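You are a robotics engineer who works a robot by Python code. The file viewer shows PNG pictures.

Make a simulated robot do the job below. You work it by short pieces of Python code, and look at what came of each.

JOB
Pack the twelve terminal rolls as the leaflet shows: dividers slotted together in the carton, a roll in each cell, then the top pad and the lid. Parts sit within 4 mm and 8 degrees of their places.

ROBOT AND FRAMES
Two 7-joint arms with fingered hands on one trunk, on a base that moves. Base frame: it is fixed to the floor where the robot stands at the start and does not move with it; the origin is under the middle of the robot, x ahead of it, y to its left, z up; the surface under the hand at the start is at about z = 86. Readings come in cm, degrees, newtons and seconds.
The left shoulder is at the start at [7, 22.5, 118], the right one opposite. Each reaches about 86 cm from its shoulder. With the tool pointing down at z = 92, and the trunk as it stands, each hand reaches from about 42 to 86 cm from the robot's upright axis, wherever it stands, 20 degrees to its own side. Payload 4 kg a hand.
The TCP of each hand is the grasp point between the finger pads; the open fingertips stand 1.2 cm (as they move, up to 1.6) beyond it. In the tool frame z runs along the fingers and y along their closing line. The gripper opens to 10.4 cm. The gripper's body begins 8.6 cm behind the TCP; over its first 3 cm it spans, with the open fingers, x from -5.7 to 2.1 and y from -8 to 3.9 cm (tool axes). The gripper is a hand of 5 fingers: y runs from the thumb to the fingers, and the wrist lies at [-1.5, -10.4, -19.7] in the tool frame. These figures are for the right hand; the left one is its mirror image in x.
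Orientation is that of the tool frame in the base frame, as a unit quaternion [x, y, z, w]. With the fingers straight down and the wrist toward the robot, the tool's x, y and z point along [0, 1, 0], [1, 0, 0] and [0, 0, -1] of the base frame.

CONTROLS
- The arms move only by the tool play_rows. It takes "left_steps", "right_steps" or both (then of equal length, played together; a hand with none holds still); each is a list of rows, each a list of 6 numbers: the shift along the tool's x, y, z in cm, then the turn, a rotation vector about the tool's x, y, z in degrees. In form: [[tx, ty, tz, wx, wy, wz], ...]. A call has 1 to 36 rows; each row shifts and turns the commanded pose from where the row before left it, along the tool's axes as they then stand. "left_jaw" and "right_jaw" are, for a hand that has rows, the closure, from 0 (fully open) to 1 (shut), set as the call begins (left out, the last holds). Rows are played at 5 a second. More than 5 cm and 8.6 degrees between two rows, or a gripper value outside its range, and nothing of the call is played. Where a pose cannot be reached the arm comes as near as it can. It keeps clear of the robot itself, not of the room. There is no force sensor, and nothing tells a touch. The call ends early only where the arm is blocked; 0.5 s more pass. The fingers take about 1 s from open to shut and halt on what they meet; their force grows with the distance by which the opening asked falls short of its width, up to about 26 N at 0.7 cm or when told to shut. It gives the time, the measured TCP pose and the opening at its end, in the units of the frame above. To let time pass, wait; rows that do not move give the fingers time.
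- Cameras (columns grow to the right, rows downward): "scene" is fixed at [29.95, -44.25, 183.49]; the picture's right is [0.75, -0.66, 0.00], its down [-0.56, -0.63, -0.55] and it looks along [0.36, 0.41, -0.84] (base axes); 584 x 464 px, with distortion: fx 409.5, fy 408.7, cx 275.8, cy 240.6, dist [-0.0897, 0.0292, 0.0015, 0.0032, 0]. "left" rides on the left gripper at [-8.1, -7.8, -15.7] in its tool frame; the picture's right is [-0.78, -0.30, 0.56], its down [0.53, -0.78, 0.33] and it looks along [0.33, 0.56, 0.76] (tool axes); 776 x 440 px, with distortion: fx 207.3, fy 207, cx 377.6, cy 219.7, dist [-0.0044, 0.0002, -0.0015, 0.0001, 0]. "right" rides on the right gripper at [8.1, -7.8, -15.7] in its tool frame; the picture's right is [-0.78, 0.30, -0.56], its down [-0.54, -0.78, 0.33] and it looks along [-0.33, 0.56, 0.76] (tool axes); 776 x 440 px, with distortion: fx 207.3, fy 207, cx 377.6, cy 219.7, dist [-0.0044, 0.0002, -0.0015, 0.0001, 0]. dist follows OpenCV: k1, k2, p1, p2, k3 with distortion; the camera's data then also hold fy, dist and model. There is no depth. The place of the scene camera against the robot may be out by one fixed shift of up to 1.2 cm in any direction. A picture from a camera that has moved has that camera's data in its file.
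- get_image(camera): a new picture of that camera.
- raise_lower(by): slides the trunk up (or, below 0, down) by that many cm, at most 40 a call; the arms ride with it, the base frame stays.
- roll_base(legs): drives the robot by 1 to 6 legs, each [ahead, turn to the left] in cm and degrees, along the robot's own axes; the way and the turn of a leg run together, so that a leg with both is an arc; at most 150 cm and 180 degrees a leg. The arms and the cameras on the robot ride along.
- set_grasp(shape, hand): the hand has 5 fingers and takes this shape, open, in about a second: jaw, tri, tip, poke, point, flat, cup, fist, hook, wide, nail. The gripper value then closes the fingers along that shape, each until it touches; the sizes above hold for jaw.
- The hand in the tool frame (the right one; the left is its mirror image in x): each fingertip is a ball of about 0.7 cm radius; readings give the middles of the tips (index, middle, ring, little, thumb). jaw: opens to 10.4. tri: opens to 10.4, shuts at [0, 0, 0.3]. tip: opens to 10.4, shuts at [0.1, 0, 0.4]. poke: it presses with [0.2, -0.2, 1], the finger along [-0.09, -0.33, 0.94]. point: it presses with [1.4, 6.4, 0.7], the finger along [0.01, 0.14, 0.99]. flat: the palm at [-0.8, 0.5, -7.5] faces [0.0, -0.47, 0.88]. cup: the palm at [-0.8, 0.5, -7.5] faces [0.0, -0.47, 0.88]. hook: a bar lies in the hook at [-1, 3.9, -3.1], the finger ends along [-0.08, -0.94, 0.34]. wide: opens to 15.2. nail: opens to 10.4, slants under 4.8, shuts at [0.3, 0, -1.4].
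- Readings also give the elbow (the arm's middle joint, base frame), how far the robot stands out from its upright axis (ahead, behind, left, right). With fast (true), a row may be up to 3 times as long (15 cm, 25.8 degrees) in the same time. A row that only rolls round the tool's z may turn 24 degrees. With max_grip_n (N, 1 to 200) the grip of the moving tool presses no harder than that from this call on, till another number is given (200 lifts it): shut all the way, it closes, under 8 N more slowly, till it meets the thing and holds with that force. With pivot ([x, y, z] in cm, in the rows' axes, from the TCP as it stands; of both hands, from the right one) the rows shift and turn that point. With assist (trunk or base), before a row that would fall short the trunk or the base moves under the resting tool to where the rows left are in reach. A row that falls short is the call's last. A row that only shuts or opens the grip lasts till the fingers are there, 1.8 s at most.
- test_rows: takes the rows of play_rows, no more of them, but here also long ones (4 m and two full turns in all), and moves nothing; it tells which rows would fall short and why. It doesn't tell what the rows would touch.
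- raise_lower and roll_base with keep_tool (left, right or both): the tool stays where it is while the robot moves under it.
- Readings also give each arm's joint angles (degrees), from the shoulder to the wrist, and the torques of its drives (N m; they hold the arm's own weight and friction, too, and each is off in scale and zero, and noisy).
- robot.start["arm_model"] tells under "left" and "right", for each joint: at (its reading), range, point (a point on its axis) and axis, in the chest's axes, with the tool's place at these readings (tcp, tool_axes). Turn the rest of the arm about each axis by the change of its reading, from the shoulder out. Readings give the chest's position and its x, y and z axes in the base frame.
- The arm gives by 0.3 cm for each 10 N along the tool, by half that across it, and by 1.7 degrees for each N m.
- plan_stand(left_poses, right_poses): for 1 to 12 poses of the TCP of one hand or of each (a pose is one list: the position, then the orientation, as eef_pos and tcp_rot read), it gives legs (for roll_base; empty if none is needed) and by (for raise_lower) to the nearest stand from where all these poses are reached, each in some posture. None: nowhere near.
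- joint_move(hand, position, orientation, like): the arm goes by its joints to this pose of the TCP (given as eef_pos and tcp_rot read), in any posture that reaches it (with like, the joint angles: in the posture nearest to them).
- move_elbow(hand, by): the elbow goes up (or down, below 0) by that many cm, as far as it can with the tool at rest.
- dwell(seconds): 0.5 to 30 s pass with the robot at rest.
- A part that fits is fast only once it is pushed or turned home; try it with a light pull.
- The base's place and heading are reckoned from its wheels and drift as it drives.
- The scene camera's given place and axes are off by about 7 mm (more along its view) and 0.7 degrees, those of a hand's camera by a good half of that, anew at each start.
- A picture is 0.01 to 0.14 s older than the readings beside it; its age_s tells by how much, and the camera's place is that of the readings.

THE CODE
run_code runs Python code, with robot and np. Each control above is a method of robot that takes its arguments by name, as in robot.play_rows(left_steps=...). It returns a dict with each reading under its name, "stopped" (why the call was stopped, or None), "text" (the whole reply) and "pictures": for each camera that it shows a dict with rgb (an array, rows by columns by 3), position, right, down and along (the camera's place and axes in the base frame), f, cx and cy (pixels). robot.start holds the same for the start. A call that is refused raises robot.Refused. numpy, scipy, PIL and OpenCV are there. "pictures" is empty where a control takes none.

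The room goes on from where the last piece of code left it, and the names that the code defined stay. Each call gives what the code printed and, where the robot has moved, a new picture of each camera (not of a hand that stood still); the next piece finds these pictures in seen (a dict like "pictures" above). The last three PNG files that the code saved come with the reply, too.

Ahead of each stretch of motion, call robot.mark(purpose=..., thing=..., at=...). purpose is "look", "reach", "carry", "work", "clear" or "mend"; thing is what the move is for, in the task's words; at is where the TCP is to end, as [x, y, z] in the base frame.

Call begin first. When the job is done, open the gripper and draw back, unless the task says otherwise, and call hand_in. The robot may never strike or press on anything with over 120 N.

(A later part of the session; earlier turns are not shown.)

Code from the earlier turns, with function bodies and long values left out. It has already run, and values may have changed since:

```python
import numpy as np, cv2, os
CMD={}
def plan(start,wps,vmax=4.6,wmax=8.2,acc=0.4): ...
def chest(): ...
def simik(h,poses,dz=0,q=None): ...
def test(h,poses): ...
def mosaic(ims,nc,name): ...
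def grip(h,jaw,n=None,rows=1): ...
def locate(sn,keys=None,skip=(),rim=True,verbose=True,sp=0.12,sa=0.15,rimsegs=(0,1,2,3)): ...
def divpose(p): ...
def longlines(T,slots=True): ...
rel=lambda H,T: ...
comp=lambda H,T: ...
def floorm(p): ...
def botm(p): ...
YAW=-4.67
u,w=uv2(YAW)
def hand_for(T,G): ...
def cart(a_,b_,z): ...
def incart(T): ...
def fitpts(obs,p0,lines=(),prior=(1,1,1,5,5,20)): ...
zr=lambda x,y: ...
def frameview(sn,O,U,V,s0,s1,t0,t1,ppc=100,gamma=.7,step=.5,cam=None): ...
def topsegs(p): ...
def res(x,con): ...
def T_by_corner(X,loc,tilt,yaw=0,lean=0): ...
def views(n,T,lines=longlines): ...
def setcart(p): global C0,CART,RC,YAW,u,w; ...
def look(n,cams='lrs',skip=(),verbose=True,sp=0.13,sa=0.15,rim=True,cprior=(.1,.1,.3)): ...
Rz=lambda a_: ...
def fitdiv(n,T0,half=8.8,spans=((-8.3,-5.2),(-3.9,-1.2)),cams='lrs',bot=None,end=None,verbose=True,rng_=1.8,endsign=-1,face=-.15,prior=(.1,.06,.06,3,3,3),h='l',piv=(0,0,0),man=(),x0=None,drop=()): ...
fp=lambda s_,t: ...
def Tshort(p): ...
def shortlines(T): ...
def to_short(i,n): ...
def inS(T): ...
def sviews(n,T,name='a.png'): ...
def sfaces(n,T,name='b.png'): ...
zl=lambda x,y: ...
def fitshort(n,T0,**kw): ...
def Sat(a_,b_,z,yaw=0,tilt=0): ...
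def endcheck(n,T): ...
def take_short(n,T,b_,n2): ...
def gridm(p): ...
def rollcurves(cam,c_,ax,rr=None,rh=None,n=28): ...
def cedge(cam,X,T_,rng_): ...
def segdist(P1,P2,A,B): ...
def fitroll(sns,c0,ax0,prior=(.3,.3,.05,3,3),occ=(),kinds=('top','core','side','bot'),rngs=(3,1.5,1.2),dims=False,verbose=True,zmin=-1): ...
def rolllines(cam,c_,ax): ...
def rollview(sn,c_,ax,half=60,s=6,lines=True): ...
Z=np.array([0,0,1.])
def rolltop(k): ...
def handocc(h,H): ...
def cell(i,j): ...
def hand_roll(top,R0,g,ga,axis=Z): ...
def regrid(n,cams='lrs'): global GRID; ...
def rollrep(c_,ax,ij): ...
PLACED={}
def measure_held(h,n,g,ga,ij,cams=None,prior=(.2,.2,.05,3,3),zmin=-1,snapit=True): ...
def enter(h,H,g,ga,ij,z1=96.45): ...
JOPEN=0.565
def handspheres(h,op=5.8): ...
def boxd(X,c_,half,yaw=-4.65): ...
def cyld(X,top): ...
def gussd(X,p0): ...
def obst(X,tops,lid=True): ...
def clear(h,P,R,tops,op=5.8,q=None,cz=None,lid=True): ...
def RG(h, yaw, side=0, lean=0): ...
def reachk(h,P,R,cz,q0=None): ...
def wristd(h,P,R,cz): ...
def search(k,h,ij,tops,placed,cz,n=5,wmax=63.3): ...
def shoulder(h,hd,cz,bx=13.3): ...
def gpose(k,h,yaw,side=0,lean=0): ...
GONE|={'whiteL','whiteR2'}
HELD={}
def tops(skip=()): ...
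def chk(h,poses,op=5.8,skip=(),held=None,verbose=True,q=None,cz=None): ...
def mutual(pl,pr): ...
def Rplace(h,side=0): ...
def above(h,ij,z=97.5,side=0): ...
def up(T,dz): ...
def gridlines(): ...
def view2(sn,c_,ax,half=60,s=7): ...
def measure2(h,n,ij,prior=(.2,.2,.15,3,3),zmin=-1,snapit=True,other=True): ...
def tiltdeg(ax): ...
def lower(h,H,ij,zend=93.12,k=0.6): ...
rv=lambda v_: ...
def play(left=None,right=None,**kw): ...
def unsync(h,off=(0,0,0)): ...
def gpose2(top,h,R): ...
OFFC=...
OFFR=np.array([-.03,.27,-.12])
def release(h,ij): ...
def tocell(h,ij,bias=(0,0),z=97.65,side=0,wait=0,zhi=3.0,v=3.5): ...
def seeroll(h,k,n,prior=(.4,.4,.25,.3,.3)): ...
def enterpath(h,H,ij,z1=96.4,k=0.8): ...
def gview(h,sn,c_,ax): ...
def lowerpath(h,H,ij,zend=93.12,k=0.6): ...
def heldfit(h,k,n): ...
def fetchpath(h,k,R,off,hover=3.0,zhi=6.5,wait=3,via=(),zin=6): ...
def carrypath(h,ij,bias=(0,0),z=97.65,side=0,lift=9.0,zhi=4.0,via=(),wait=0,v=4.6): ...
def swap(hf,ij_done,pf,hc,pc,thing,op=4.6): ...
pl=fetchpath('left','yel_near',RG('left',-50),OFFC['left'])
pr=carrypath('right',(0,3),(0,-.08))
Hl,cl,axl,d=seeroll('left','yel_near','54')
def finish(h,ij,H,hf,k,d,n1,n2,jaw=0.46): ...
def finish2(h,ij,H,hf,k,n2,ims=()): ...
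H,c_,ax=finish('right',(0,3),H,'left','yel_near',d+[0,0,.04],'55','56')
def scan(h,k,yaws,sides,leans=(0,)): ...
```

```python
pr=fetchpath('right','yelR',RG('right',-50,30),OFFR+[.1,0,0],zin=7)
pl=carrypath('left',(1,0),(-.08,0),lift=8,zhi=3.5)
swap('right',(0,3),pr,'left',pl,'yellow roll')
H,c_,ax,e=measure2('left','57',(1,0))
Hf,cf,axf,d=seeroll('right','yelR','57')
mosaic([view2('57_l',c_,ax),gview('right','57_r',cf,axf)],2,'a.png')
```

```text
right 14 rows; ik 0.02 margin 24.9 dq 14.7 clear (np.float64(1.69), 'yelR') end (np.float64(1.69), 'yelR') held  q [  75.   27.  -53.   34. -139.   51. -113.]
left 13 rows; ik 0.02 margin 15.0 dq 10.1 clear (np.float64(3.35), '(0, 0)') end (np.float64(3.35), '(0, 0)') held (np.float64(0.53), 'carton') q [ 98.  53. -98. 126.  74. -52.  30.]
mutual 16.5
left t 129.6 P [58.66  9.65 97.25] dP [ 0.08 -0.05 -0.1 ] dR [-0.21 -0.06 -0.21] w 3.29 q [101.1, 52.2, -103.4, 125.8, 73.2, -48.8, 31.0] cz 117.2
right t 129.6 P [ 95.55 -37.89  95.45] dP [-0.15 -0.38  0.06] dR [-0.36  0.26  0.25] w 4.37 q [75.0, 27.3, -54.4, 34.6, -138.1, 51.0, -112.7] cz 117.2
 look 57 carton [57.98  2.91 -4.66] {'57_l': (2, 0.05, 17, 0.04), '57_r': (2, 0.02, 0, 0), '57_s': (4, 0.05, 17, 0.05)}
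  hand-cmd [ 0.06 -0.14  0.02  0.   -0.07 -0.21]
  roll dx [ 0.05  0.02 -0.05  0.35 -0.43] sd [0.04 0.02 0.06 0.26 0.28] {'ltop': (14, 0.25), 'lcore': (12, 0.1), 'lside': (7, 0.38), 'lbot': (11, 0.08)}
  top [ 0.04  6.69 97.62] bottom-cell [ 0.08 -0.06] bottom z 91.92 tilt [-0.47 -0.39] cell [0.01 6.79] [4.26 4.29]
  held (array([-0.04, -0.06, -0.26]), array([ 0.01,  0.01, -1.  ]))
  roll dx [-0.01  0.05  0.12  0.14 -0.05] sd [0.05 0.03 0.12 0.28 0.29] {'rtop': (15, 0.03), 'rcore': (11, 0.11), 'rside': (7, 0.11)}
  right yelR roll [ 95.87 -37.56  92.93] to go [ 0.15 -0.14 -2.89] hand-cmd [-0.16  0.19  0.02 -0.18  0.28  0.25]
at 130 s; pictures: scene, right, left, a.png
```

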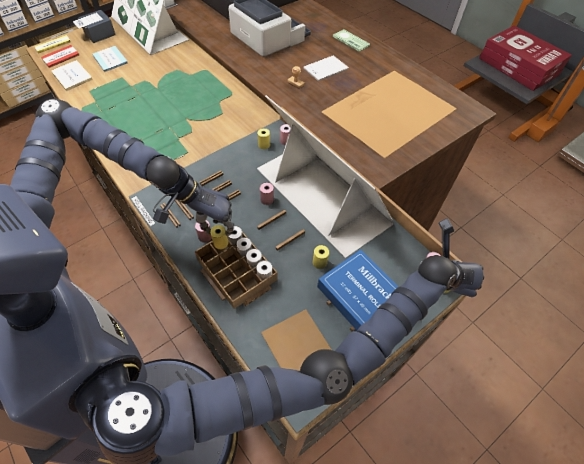

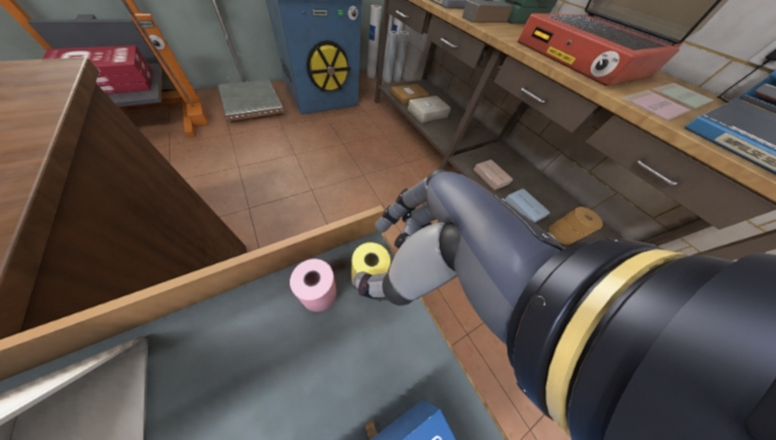

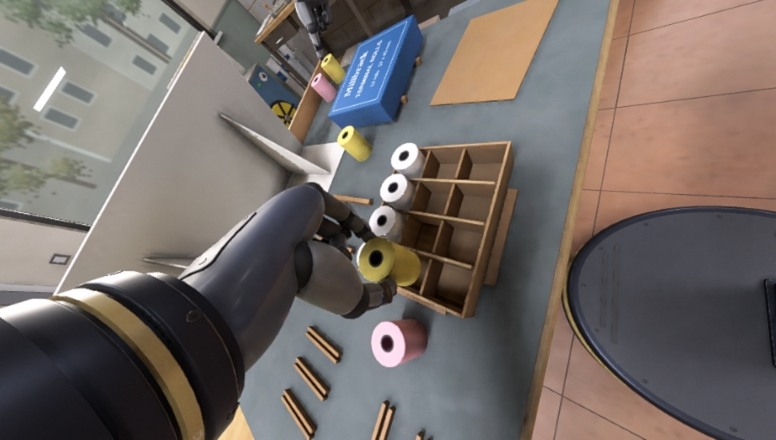

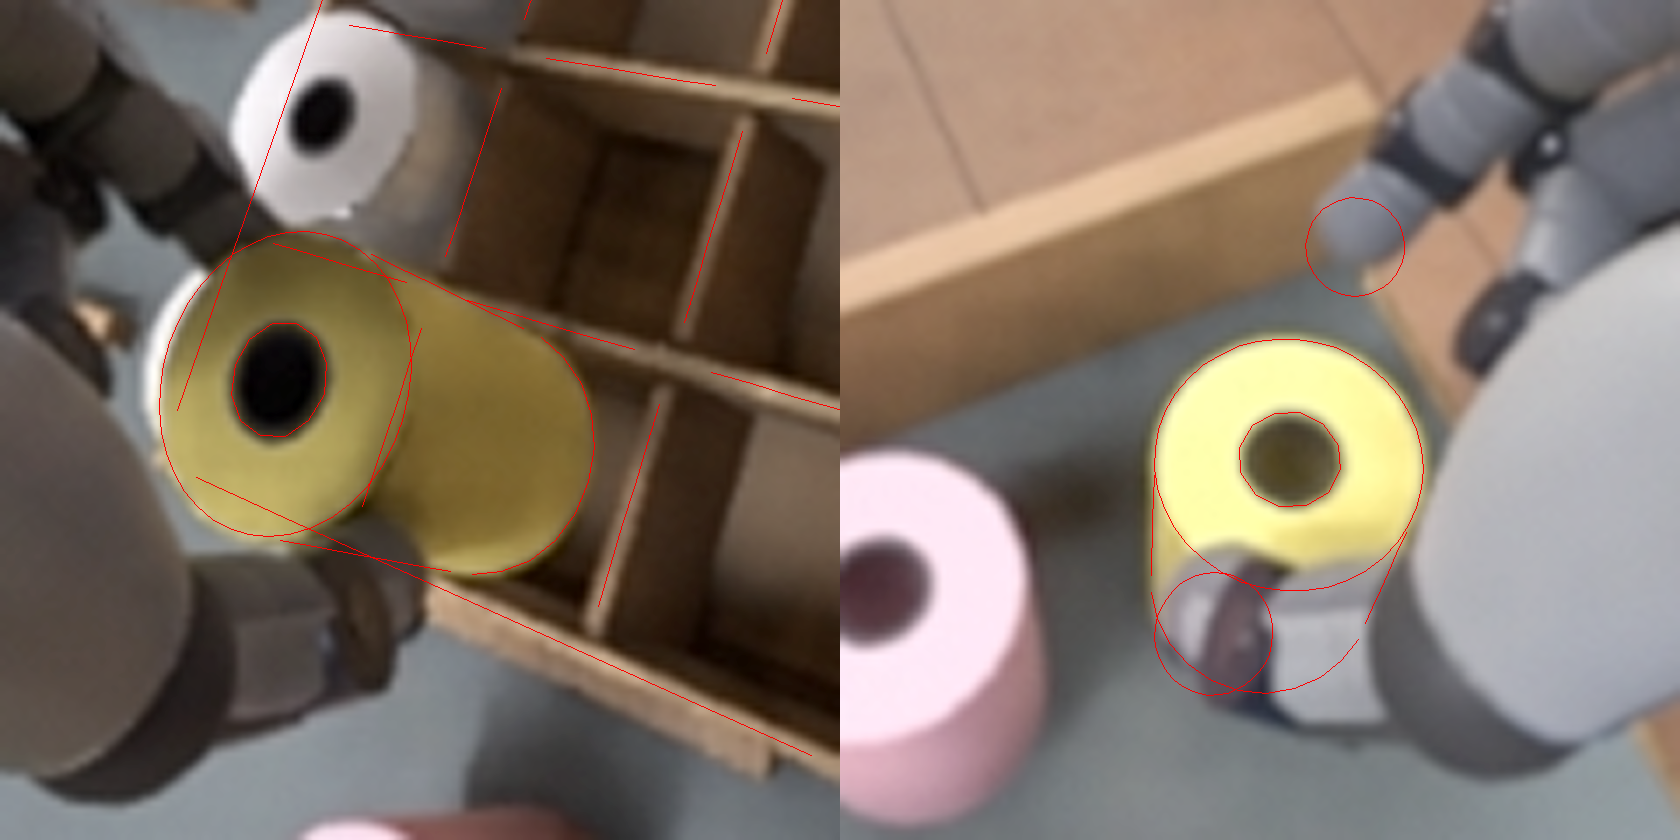

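```python
H,c_,ax=finish('left',(1,0),H,'right','yelR',d+[0,0,-.08],'58','59')
```

```text
left t 131.0 P [58.56  9.76 95.94] dP [-0.01  0.13 -0.2 ] dR [-0.21  0.01  0.  ] w 3.29 q [99.5, 52.3, -104.0, 125.8, 71.0, -47.9, 31.6] cz 117.2
right t 131.0 P [ 95.99 -38.04  92.38] dP [ 0.14 -0.38 -0.04] dR [-0.31  0.13  0.28] w 5.53 q [74.0, 24.9, -54.7, 28.8, -137.4, 46.2, -114.5] cz 117.2
 look 58 carton [58.    2.91 -4.67] {'58_l': (2, 0.02, 16, 0.04), '58_r': (1, 0.01, 0, 0), '58_s': (4, 0.05, 16, 0.08)}
  hand-cmd [ 0.07  0.04  0.02 -0.05 -0.01  0.03]
  roll dx [-0.16  0.01  0.22  0.67  0.81] sd [0.12 0.02 0.17 0.52 1.11] {'ltop': (10, 0.24), 'lcore': (12, 0.16), 'lside': (8, 0.13)}
  top [-0.15  6.79 96.64] bottom-cell [-0.18  0.1 ] bottom z 90.94 tilt [ 0.37 -0.95] cell [-0.    6.78] [4.27 4.3 ]
  held (array([-0.16, -0.16, -0.48]), array([ 0.01,  0.03, -1.  ]))
  roll dx [ 0.02  0.03  0.02  0.43 -0.09] sd [0.03 0.02 0.07 0.28 0.3 ] {'rtop': (21, 0.09), 'rcore': (12, 0.11), 'rside': (9, 0.13), 'rbot': (1, 0.07)}
  right yelR roll [ 95.9  -37.57  92.83] to go [-0.2  -0.02  0.02] hand-cmd [ 0.07  0.2  -0.02 -0.13  0.19  0.21]
left t 132.4 P [58.71  9.68 92.4 ] dP [-0.07  0.03 -0.24] dR [-0.1   0.05  0.11] w 3.37 q [95.2, 51.7, -106.0, 125.0, 64.4, -45.4, 33.7] cz 117.03
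right t 132.4 P [ 95.94 -38.01  92.36] dP [ 0.09 -0.35 -0.06] dR [-0.36  0.26  0.25] w 3.64 q [73.4, 24.6, -51.8, 29.0, -139.6, 46.9, -115.2] cz 117.03
 look 59 carton [57.99  2.9  -4.63] {'59_l': (2, 0.02, 11, 0.04), '59_r': (1, 0.01, 0, 0), '59_s': (4, 0.05, 15, 0.05)}
  hand-cmd [-0.15 -0.01  0.02  0.03  0.    0.06]
  roll dx [ 0.1   0.04  0.01 -1.44  0.52] sd [0.08 0.02 0.1  1.12 0.65] {'ltop': (11, 0.06), 'lcore': (12, 0.11), 'lside': (2, 0.16)}
  top [-0.05  6.82 93.14] bottom-cell [-0.13  0.  ] bottom z 87.44 tilt [0.8  0.45] cell [0.   6.78] [4.24 4.32]
  held (array([-0.05, -0.13, -0.48]), array([ 0.04,  0.02, -1.  ]))
  roll dx [0.01 0.01 0.02 0.33 0.18] sd [0.04 0.03 0.09 0.66 1.23] {'rtop': (13, 0.13), 'rcore': (12, 0.16), 'rside': (9, 0.03)}
  right holds (array([ 0.16,  0.15, -0.45]), array([ 0.49,  0.01, -0.87])) w 3.64 tilt 0.4
at 132 s; pictures: scene, right, left, a.png
```

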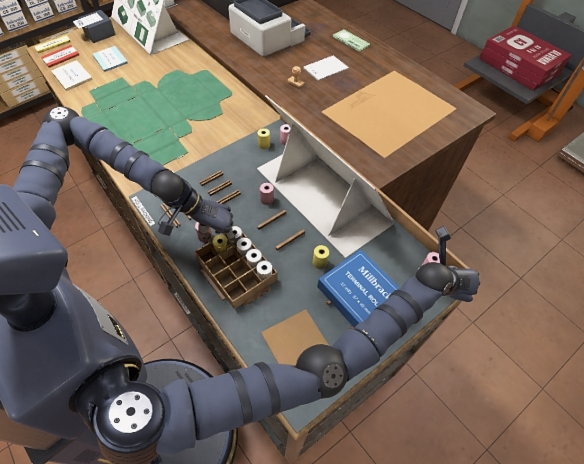

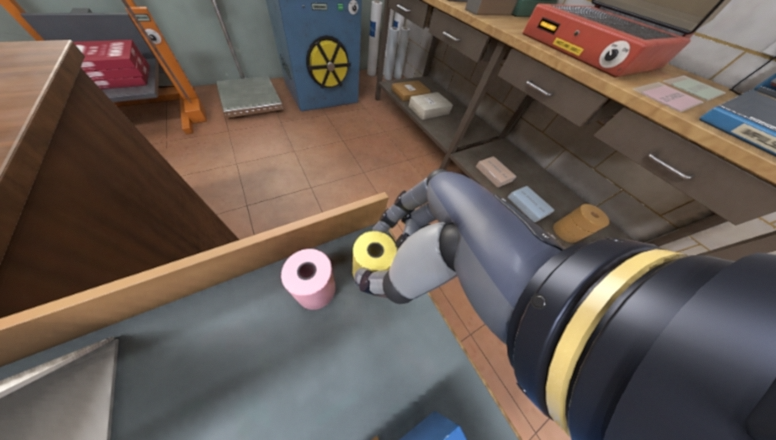

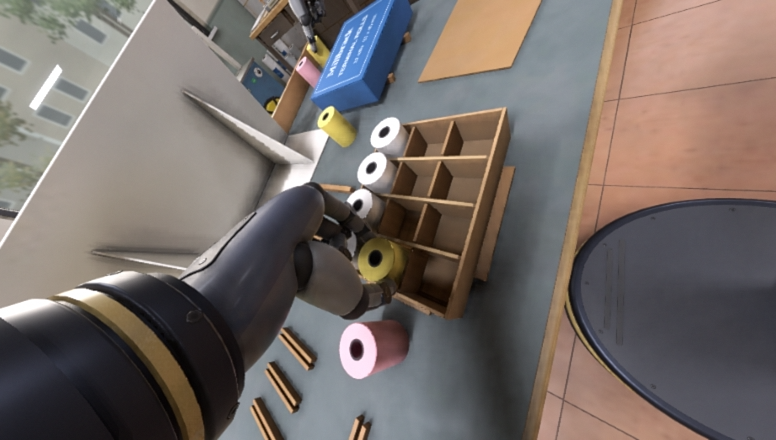

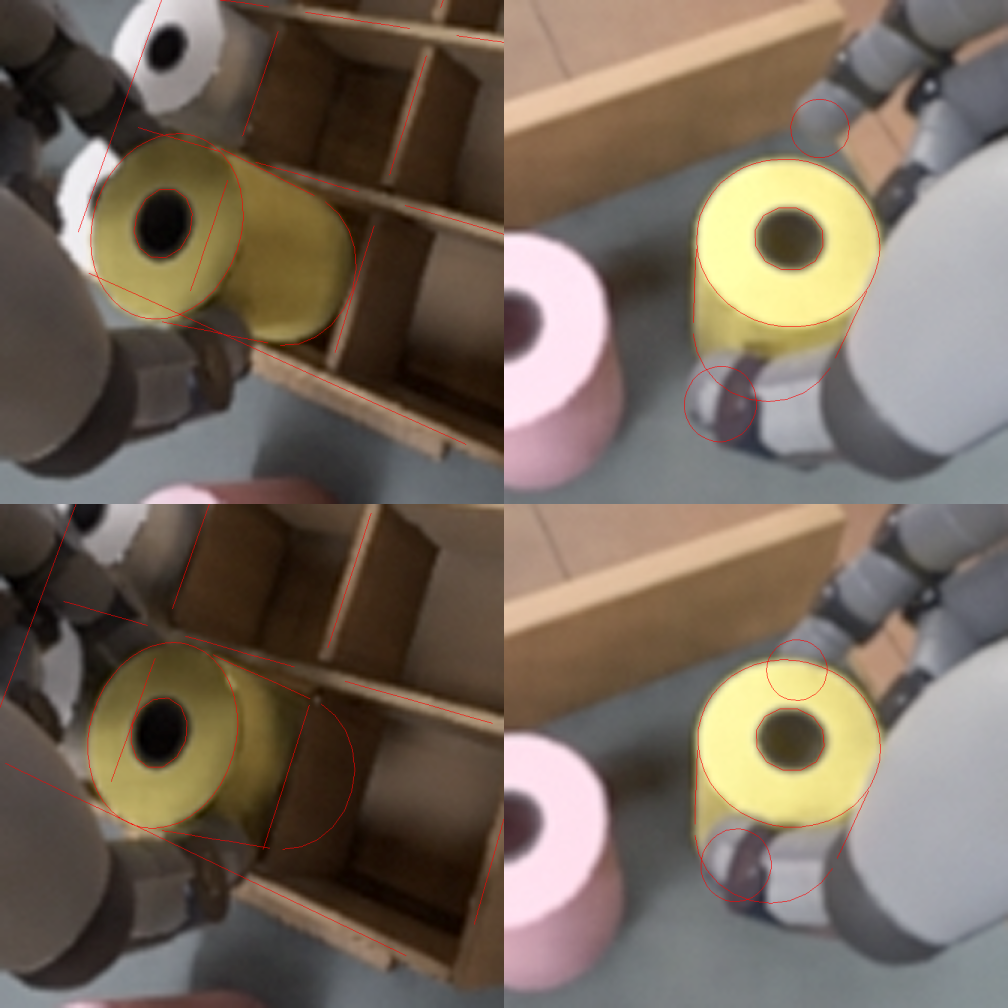

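```python
scan('left','yelL',(0,15,30,45),(10,20,30,40))
for ij in ((1,3),(1,2)):
    A=above('right',ij,93.11,30); print(ij,[clear('right',*A,tops(),op) for op in (3.6,4.6)]); print(simik('right',plan(CMD['right'],[(*up(CMD['right'],9),3),(*up(A,9),3),(*A,0)])))
```

```text
lean 0 side 10 0: e3.46 m1 c1.4 pinkL up3.89 | 15: e7.21 m5 c0.54 panel up2.81 | 30: e0.28 m5 c-1.43 panel up2.4 | 45: e0.52 m5 c-1.92 panel up2.56
lean 0 side 20 0: e4.38 m1 c1.62 pinkL up5.83 | 15: e7.82 m5 c2.01 panel up4.41 | 30: e0.02 m19 c0.05 panel up3.39 | 45: e0.02 m19 c-1.77 panel up3.06
lean 0 side 30 0: e5.03 m13 c1.77 pinkL up6.9 | 15: e6.34 m5 c2.75 pinkL up6.62 | 30: e0.02 m19 c2.92 panel up5.12 | 45: e0.02 m19 c0.96 panel up3.89
lean 0 side 40 0: e6.39 m1 c1.91 pinkL up6.9 | 15: e2.48 m7 c2.76 pinkL up7.34 | 30: e0.02 m19 c3.7 pinkL up6.92 | 45: e0.02 m19 c4.16 table up5.62
(1, 3) [(np.float64(0.17), 'carton'), (np.float64(0.17), 'carton')]
(array([  48.44,   43.36,  -53.89,  115.65, -103.01,   61.07, -152.55]), np.float64(0.02), np.float64(19.5))
(1, 2) [(np.float64(0.17), 'carton'), (np.float64(0.17), 'carton')]
(array([  51.28,   36.27,  -57.59,  113.37, -108.43,   61.61, -147.03]), np.float64(0.01), np.float64(24.1))
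at 132 s; pictures: none, as the robot has not moved
```

```python
Rl=RG('left',30,30); G=gpose2(rolltop('yelL'),'left',Rl)
pl=fetchpath('left','yelL',Rl,OFFC['left']+[-.1,0,0],zin=7,via=[(np.array([80,34.,101]),RG('left',0,18),6,4.6)])
pr=carrypath('right',(1,3),(-.08,0),side=30,lift=8.5)
PLACED[(1,0)]=cart(*cell(1,0)[0],93.11)
chk('left',pl[6:],4.6,skip=[(1,0)]); 
c=min(clear('left',*p,tops([(1,0)]),4.6)[0] for p in pl[7:]); assert c>1.2, c
swap('left',(1,0),pl,'right',pr,'yellow roll')
H,c_,ax,e=measure2('right','60',(1,3),prior=(.2,.2,.1,1.5,1.5))
Hf,cf,axf,d=seeroll('left','yelL','60')
mosaic([view2('60_r',c_,ax),gview('left','60_l',cf,axf)],2,'a.png')
```

```text
left 14 rows; ik 0.02 margin 20.3 dq 14.1 clear (np.float64(1.73), 'yelL') end (np.float64(1.73), 'yelL') held  q [ 88.  31. -99.  32. 101. -36.  40.]
left 14 rows; ik 0.02 margin 20.3 dq 14.1 clear (np.float64(1.73), 'yelL') end (np.float64(1.73), 'yelL') held  q [ 88.  31. -99.  32. 101. -36.  40.]
right 18 rows; ik 0.02 margin 23.2 dq 15.3 clear (np.float64(2.45), 'rail') end (np.float64(3.36), '(0, 3)') held (np.float64(0.53), 'carton') q [  54.   43.  -52.  117. -100.   65. -149.]
mutual 34.4
left t 137.1 P [94.77 34.6  95.39] dP [ 0.01  0.05 -0.02] dR [-0.15 -0.01  0.21] w 4.45 q [86.5, 31.0, -97.5, 32.4, 99.1, -36.3, 40.0] cz 117.43
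right t 137.1 P [57.31 -3.81 97.27] dP [0.13 0.09 0.09] dR [ 0.19  0.18 -0.29] w 3.39 q [54.0, 43.3, -53.1, 116.9, -99.7, 64.4, -148.8] cz 117.43
 look 60 carton [57.97  2.86 -4.75] {'60_l': (1, 0.0, 0, 0), '60_r': (3, 0.09, 11, 0.04), '60_s': (5, 0.13, 15, 0.07)}
  hand-cmd [-0.04 -0.09  0.09  0.11  0.3  -0.28]
  roll dx [ 0.07 -0.04 -0.01  0.47  1.04] sd [0.02 0.03 0.07 1.03 0.65] {'rtop': (14, 0.15), 'rcore': (12, 0.24), 'rside': (7, 0.18)}
  top [-0.03 -6.89 97.73] bottom-cell [-0.15 -0.04] bottom z 92.03 tilt [ 1.38 -0.47] cell [-0.01 -6.8 ] [4.21 4.28]
  held (array([ 0.09,  0.18, -0.48]), array([ 0.48,  0.01, -0.88]))
  roll dx [ 0.18 -0.   -0.3  -0.27 -0.02] sd [0.06 0.02 0.13 0.26 0.3 ] {'ltop': (16, 0.11), 'lcore': (12, 0.08), 'lside': (9, 0.11)}
  left yelL roll [94.94 34.3  92.51] to go [ 0.19 -0.09 -3.23] hand-cmd [-0.01  0.09 -0.07 -0.13 -0.15  0.1 ]
at 137 s; pictures: scene, right, left, a.png
```

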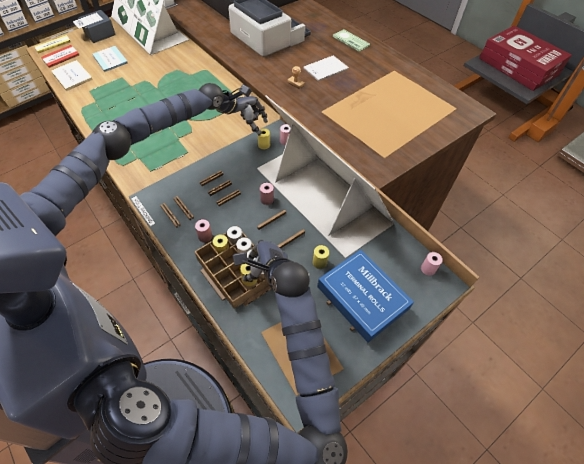

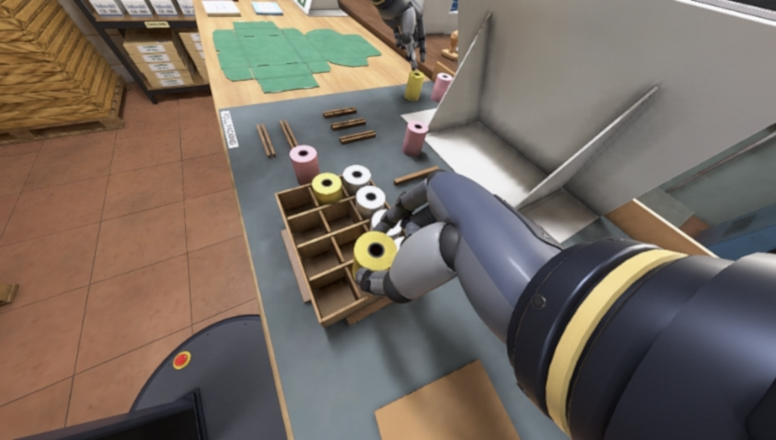

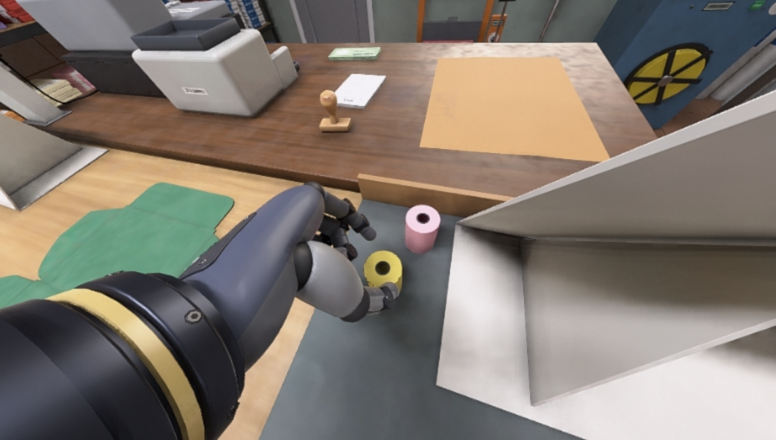

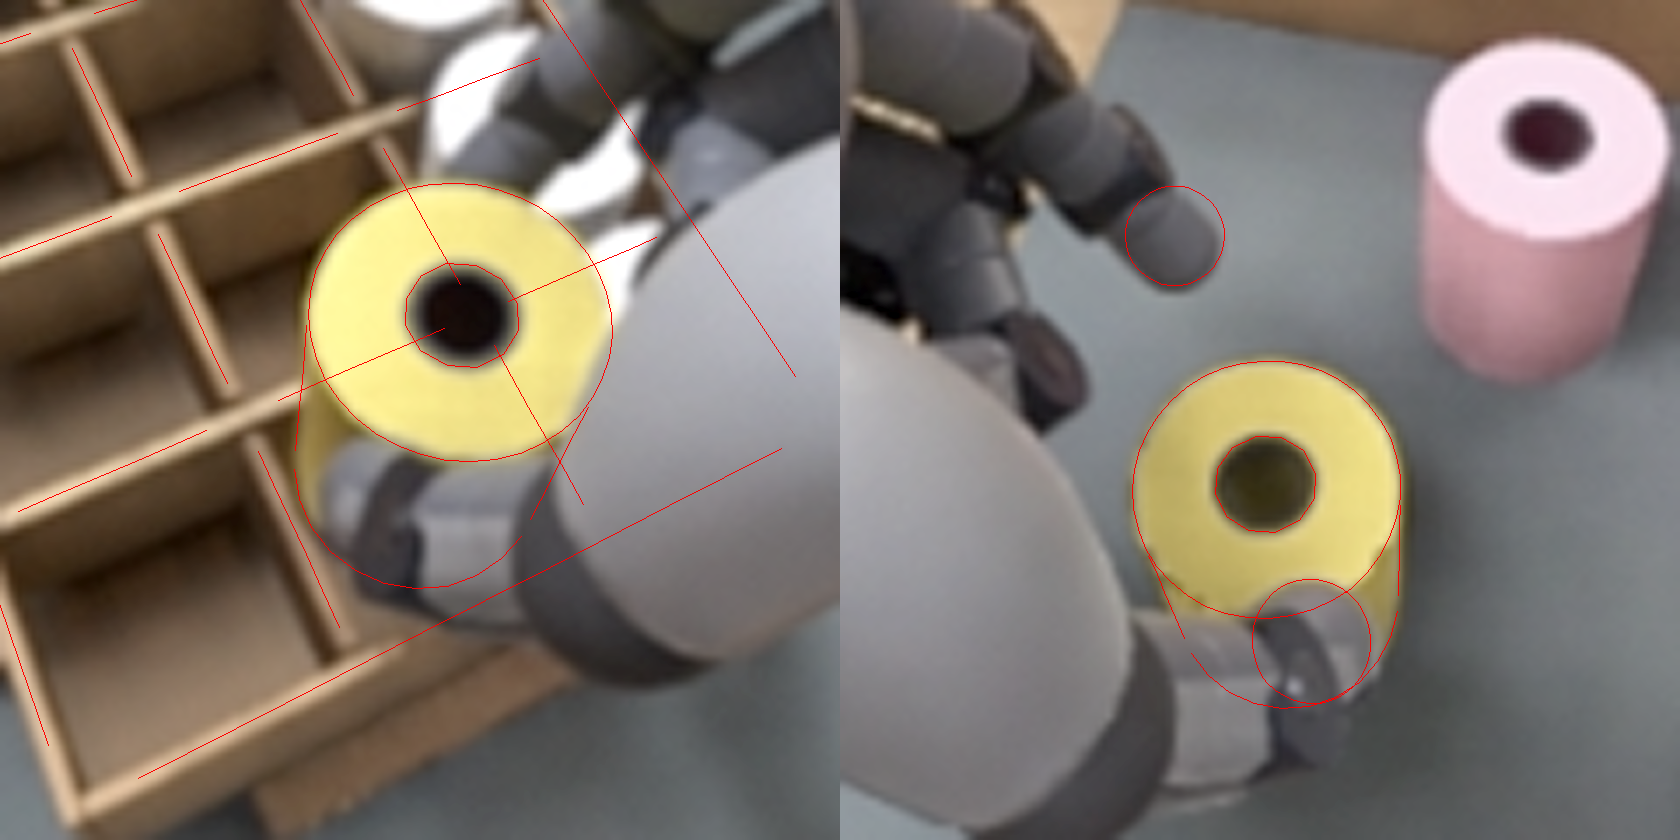

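```python
_seeroll=seeroll
def seeroll(h,k,n,prior=(.4,.4,.06,.3,.3)): return _seeroll(h,k,n,prior)
Hf,cf,axf,d=seeroll('left','yelL','60')
H,c_,ax=finish('right',(1,3),H,'left','yelL',d,'61','62')
```

```text
roll dx [ 0.14 -0.01 -0.19 -0.25  0.02] sd [0.06 0.02 0.14 0.25 0.3 ] {'ltop': (16, 0.1), 'lcore': (12, 0.1), 'lside': (9, 0.12)}
  left yelL roll [94.89 34.29 92.62] to go [ 0.15 -0.1  -3.13] hand-cmd [-0.01  0.09 -0.07 -0.13 -0.15  0.1 ]
left t 138.9 P [94.98 34.48 92.18] dP [ 0.07  0.03 -0.1 ] dR [-0.15 -0.01  0.21] w 5.73 q [82.5, 28.2, -94.6, 26.9, 100.5, -34.4, 35.4] cz 117.43
right t 138.9 P [57.47 -3.63 95.85] dP [ 0.3   0.28 -0.09] dR [-0.1  -0.15  0.05] w 3.42 q [52.8, 43.2, -54.2, 117.1, -102.5, 63.0, -149.3] cz 117.43
 look 61 carton [57.98  2.85 -4.75] {'61_l': (1, 0.0, 0, 0), '61_r': (3, 0.13, 11, 0.04), '61_s': (5, 0.13, 16, 0.08)}
  hand-cmd [ 0.1   0.09 -0.11 -0.07 -0.11 -0.03]
  roll dx [-0.    0.06 -0.05  0.5   0.53] sd [0.03 0.03 0.08 1.16 0.74] {'rtop': (14, 0.07), 'rcore': (12, 0.24), 'rside': (7, 0.11)}
  top [ 0.07 -6.63 96.24] bottom-cell [0.03 0.2 ] bottom z 90.54 tilt [ 0.46 -0.4 ] cell [-0.01 -6.79] [4.21 4.28]
  held (array([ 0.1 ,  0.22, -0.41]), array([ 0.47,  0.02, -0.88]))
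  roll dx [ 0.12  0.01 -0.12 -0.23  0.05] sd [0.04 0.01 0.08 0.2  0.29] {'ltop': (21, 0.14), 'lcore': (12, 0.06), 'lside': (9, 0.19), 'lbot': (2, 0.19)}
  left yelL roll [94.87 34.31 92.69] to go [-0.13  0.03  0.1 ] hand-cmd [ 0.1   0.08 -0.08 -0.03 -0.06  0.08]
left t 140.4 P [94.97 34.5  92.17] dP [ 0.06  0.05 -0.11] dR [-0.15 -0.01  0.21] w 3.51 q [82.5, 28.1, -94.6, 26.8, 100.5, -34.4, 35.4] cz 117.44
right t 140.4 P [57.53 -3.75 92.67] dP [ 0.35  0.23 -0.04] dR [-0.1  -0.15  0.05] w 3.39 q [49.3, 43.5, -55.7, 115.8, -104.6, 59.7, -151.9] cz 117.44
 look 62 carton [57.98  2.87 -4.73] {'62_l': (1, 0.0, 0, 0), '62_r': (2, 0.06, 12, 0.05), '62_s': (5, 0.13, 13, 0.04)}
  hand-cmd [ 0.12  0.04 -0.01 -0.13 -0.09  0.01]
  roll dx [ 0.02 -0.02  0.02 -0.28 -1.18] sd [0.03 0.04 0.09 0.91 1.18] {'rtop': (14, 0.1), 'rcore': (12, 0.24), 'rside': (2, 0.22)}
  top [ 0.13 -6.78 93.13] bottom-cell [0.19 0.02] bottom z 87.43 tilt [-0.72 -0.14] cell [ 0.02 -6.79] [4.23 4.29]
  held (array([ 0.09,  0.22, -0.44]), array([ 0.48,  0.  , -0.88]))
  roll dx [ 0.07  0.01  0.05 -0.55  0.75] sd [0.04 0.01 0.09 0.26 1.16] {'ltop': (17, 0.09), 'lcore': (12, 0.05), 'lside': (9, 0.08), 'lbot': (1, 0.3)}
  left holds (array([-0.43, -0.26, -0.54]), array([-0.5 ,  0.02, -0.87])) w 3.51 tilt 0.9
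at 140 s; pictures: scene, right, left, a.png
```

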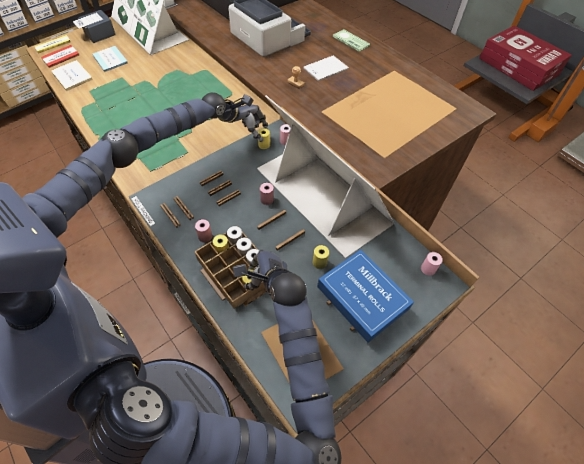

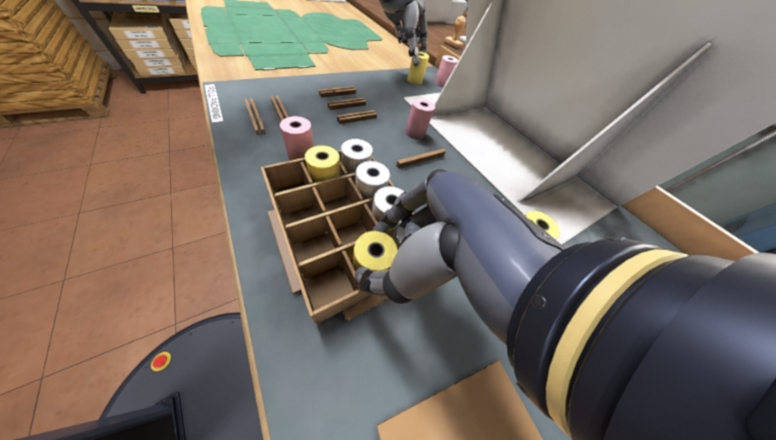

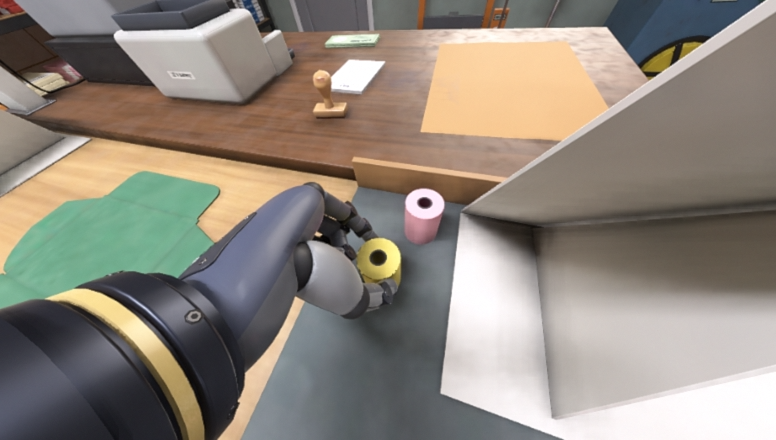

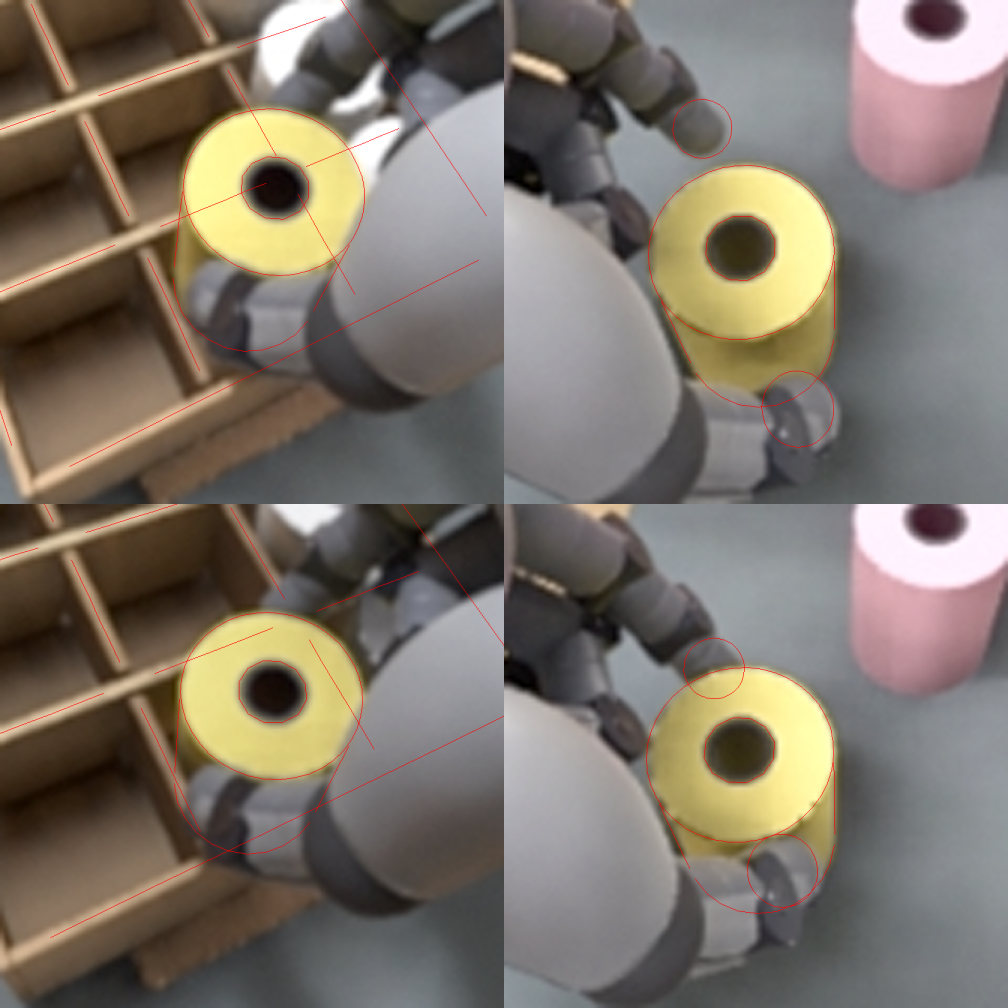

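```python
scan('right','yel_mid',(-20,0,20,40),(0,))
A=above('left',(1,1),93.15,30); print([clear('left',*A,tops(),op) for op in (3.6,4.6)])
pl=carrypath('left',(1,1),(-.08,-.08),side=30,lift=8,via=[(np.array([80,31.,101.3]),RG('left',-5,30),6,4.6)])
chk('left',pl,4,held=HELD['left'])
for yaw in (0,20,40):
    pr=fetchpath('right','yel_mid',RG('right',yaw),OFFC['right'],zin=5.5); chk('right',pr[6:],4.6); print(mutual(pl,pr))
```

```text
lean 0 side 0 -20: e0.02 m17 c3.49 lid up7.68 | 0: e0.0 m22 c3.82 lid up7.22 | 20: e0.02 m22 c2.99 lid up7.0 | 40: e0.02 m1 c1.79 lid up6.28
[(np.float64(-0.32), '(1, 0)'), (np.float64(-0.33), '(1, 0)')]
left 18 rows; ik 0.02 margin 26.0 dq 10.7 clear (np.float64(2.3), 'panel') end (np.float64(3.05), '(1, 0)') held (np.float64(0.53), 'carton') q [ 84.  50. -91. 110. 109. -44.  10.]
right 8 rows; ik 0.02 margin 26.0 dq 8.8 clear (np.float64(1.64), 'yel_mid') end (np.float64(1.64), 'yel_mid') held  q [  71.   28.  -67.   93. -138.   84. -124.]
5.5
right 7 rows; ik 0.02 margin 25.1 dq 8.4 clear (np.float64(1.64), 'yel_mid') end (np.float64(1.64), 'yel_mid') held  q [  69.   32.  -64.   92. -128.   73. -146.]
7.2
right 7 rows; ik 0.02 margin 1.0 dq 10.3 clear (np.float64(1.64), 'yel_mid') end (np.float64(1.64), 'yel_mid') held  q [  74.   35.  -71.   86. -109.   63. -171.]
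10.8
at 140 s; pictures: none, as the robot has not moved
```

```python
PLACED[(1,3)]=cart(*cell(1,3)[0],93.11)
def clr_rolls(h,T,op):
    s=handspheres(h,op); X=T[0]+s[:,:3]@T[1].T; D={k:round(float((d-s[:,3]).min()),2) for k,d in obst(X,tops()).items()}
    return sorted([(v,k) for k,v in D.items()])[:3]
for ij in ((1,1),(1,2)):
    for dy in (-10,-5,0,5,10):
        A=hand_roll(cart(*cell(*ij)[0],93.2),RG('left',YAW-45+dy,30),*HELD['left']); print(ij,dy,clr_rolls('left',A,4.0))
A=hand_roll(cart(*cell(1,1)[0],93.12),RG('right',YAW+45),np.array([-.08,.19,-.4]),-Z); PLACED[(1,2)]=cart(*cell(1,2)[0],93.11); print(clr_rolls('right',A,4.0)); del PLACED[(1,2)]
```

```text
(1, 1) -10 [(-0.56, '(1, 0)'), (0.02, 'carton'), (0.21, '(0, 2)')]
(1, 1) -5 [(-0.49, '(1, 0)'), (0.02, 'carton'), (0.16, '(0, 2)')]
(1, 1) 0 [(-0.3, '(1, 0)'), (0.02, 'carton'), (0.17, '(0, 2)')]
(1, 1) 5 [(-0.09, '(0, 1)'), (-0.07, '(1, 0)'), (0.02, 'carton')]
(1, 1) 10 [(-0.36, '(0, 1)'), (0.02, 'carton'), (0.18, '(1, 0)')]
(1, 2) -10 [(-0.1, '(1, 3)'), (0.02, 'carton'), (0.18, '(0, 3)')]
(1, 2) -5 [(0.02, 'carton'), (0.13, '(0, 3)'), (0.15, '(1, 3)')]
(1, 2) 0 [(0.02, 'carton'), (0.14, '(0, 3)'), (0.19, '(0, 2)')]
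(1, 2) 5 [(-0.1, '(0, 2)'), (0.02, 'carton'), (0.21, '(0, 3)')]
(1, 2) 10 [(-0.36, '(0, 2)'), (0.02, 'carton'), (0.32, '(0, 3)')]
[(0.02, '(1, 0)'), (0.2, 'carton'), (0.43, '(1, 2)')]
at 140 s; pictures: none, as the robot has not moved
```

```python
DY={'left':-2,'right':0}
def Rplace(h,side=0): return RG(h,YAW+(-45 if h=='left' else 45)+DY[h],side)
pl=carrypath('left',(1,2),(-.06,.04),side=30,lift=8,via=[(np.array([80,31.,101.3]),RG('left',-5,30),6,4.6)])
pr=fetchpath('right','yel_mid',RG('right',22),OFFC['right']+[.1,.1,0],zin=5.5)
swap('right',(1,3),pr,'left',pl,'yellow roll')
H,c_,ax,e=measure2('left','63',(1,2),prior=(.2,.2,.15,1.5,1.5))
Hf,cf,axf,d=seeroll('right','yel_mid','63')
mosaic([view2('63_l',c_,ax),view2('63_r',c_,ax),gview('right','63_r',cf,axf)],2,'a.png')
```

```text
right 7 rows; ik 0.02 margin 23.0 dq 8.4 clear (np.float64(1.64), 'yel_mid') end (np.float64(1.64), 'yel_mid') held  q [  69.   32.  -64.   91. -127.   73. -149.]
left 19 rows; ik 0.02 margin 25.9 dq 10.7 clear (np.float64(2.29), 'panel') end (np.float64(3.01), '(1, 3)') held (np.float64(0.53), 'carton') q [ 85.  43. -92. 108. 106. -43.  14.]
mutual 4.0
left t 144.8 P [57.95  0.6  96.85] dP [-0.05  0.06 -0.13] dR [ 0.33  0.15 -0.19] w 3.36 q [86.8, 42.4, -93.6, 107.9, 106.9, -42.0, 13.8] cz 117.29
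right t 144.8 P [ 76.29 -10.39  95.32] dP [ 0.09  0.13 -0.07] dR [ 0.06  0.09 -0.24] w 4.49 q [69.5, 31.9, -63.9, 90.7, -126.4, 72.4, -148.8] cz 117.29
 look 63 carton [57.98  2.87 -4.56] {'63_l': (1, 0.01, 12, 0.03), '63_r': (2, 0.03, 5, 0.08), '63_s': (4, 0.15, 13, 0.06)}
  hand-cmd [ 0.04 -0.04 -0.02  0.12 -0.04 -0.17]
  roll dx [ 0.03 -0.05 -0.18 -0.05 -0.04] sd [0.02 0.04 0.1  1.14 0.35] {'ltop': (16, 0.27), 'lcore': (12, 0.04), 'lside': (8, 0.11), 'lbot': (1, 0.12)}
  top [ 0.03 -2.28 97.45] bottom-cell [ 0.02 -0.03] bottom z 91.75 tilt [-0.07 -0.08] cell [ 0.01 -2.24] [4.24 4.22]
  held (array([-0.34, -0.2 , -0.38]), array([-0.5 ,  0.02, -0.87]))
  roll dx [-0.06  0.03  0.1   0.07  0.06] sd [0.04 0.01 0.06 0.17 0.21] {'rtop': (20, 0.12), 'rcore': (12, 0.14), 'rside': (12, 0.05), 'rbot': (10, 0.08)}
  right yel_mid roll [ 76.35 -10.5   92.91] to go [-0.04  0.01 -2.86] hand-cmd [-0.01  0.02 -0.04  0.05  0.13 -0.19]
at 145 s; pictures: scene, right, left, a.png
```

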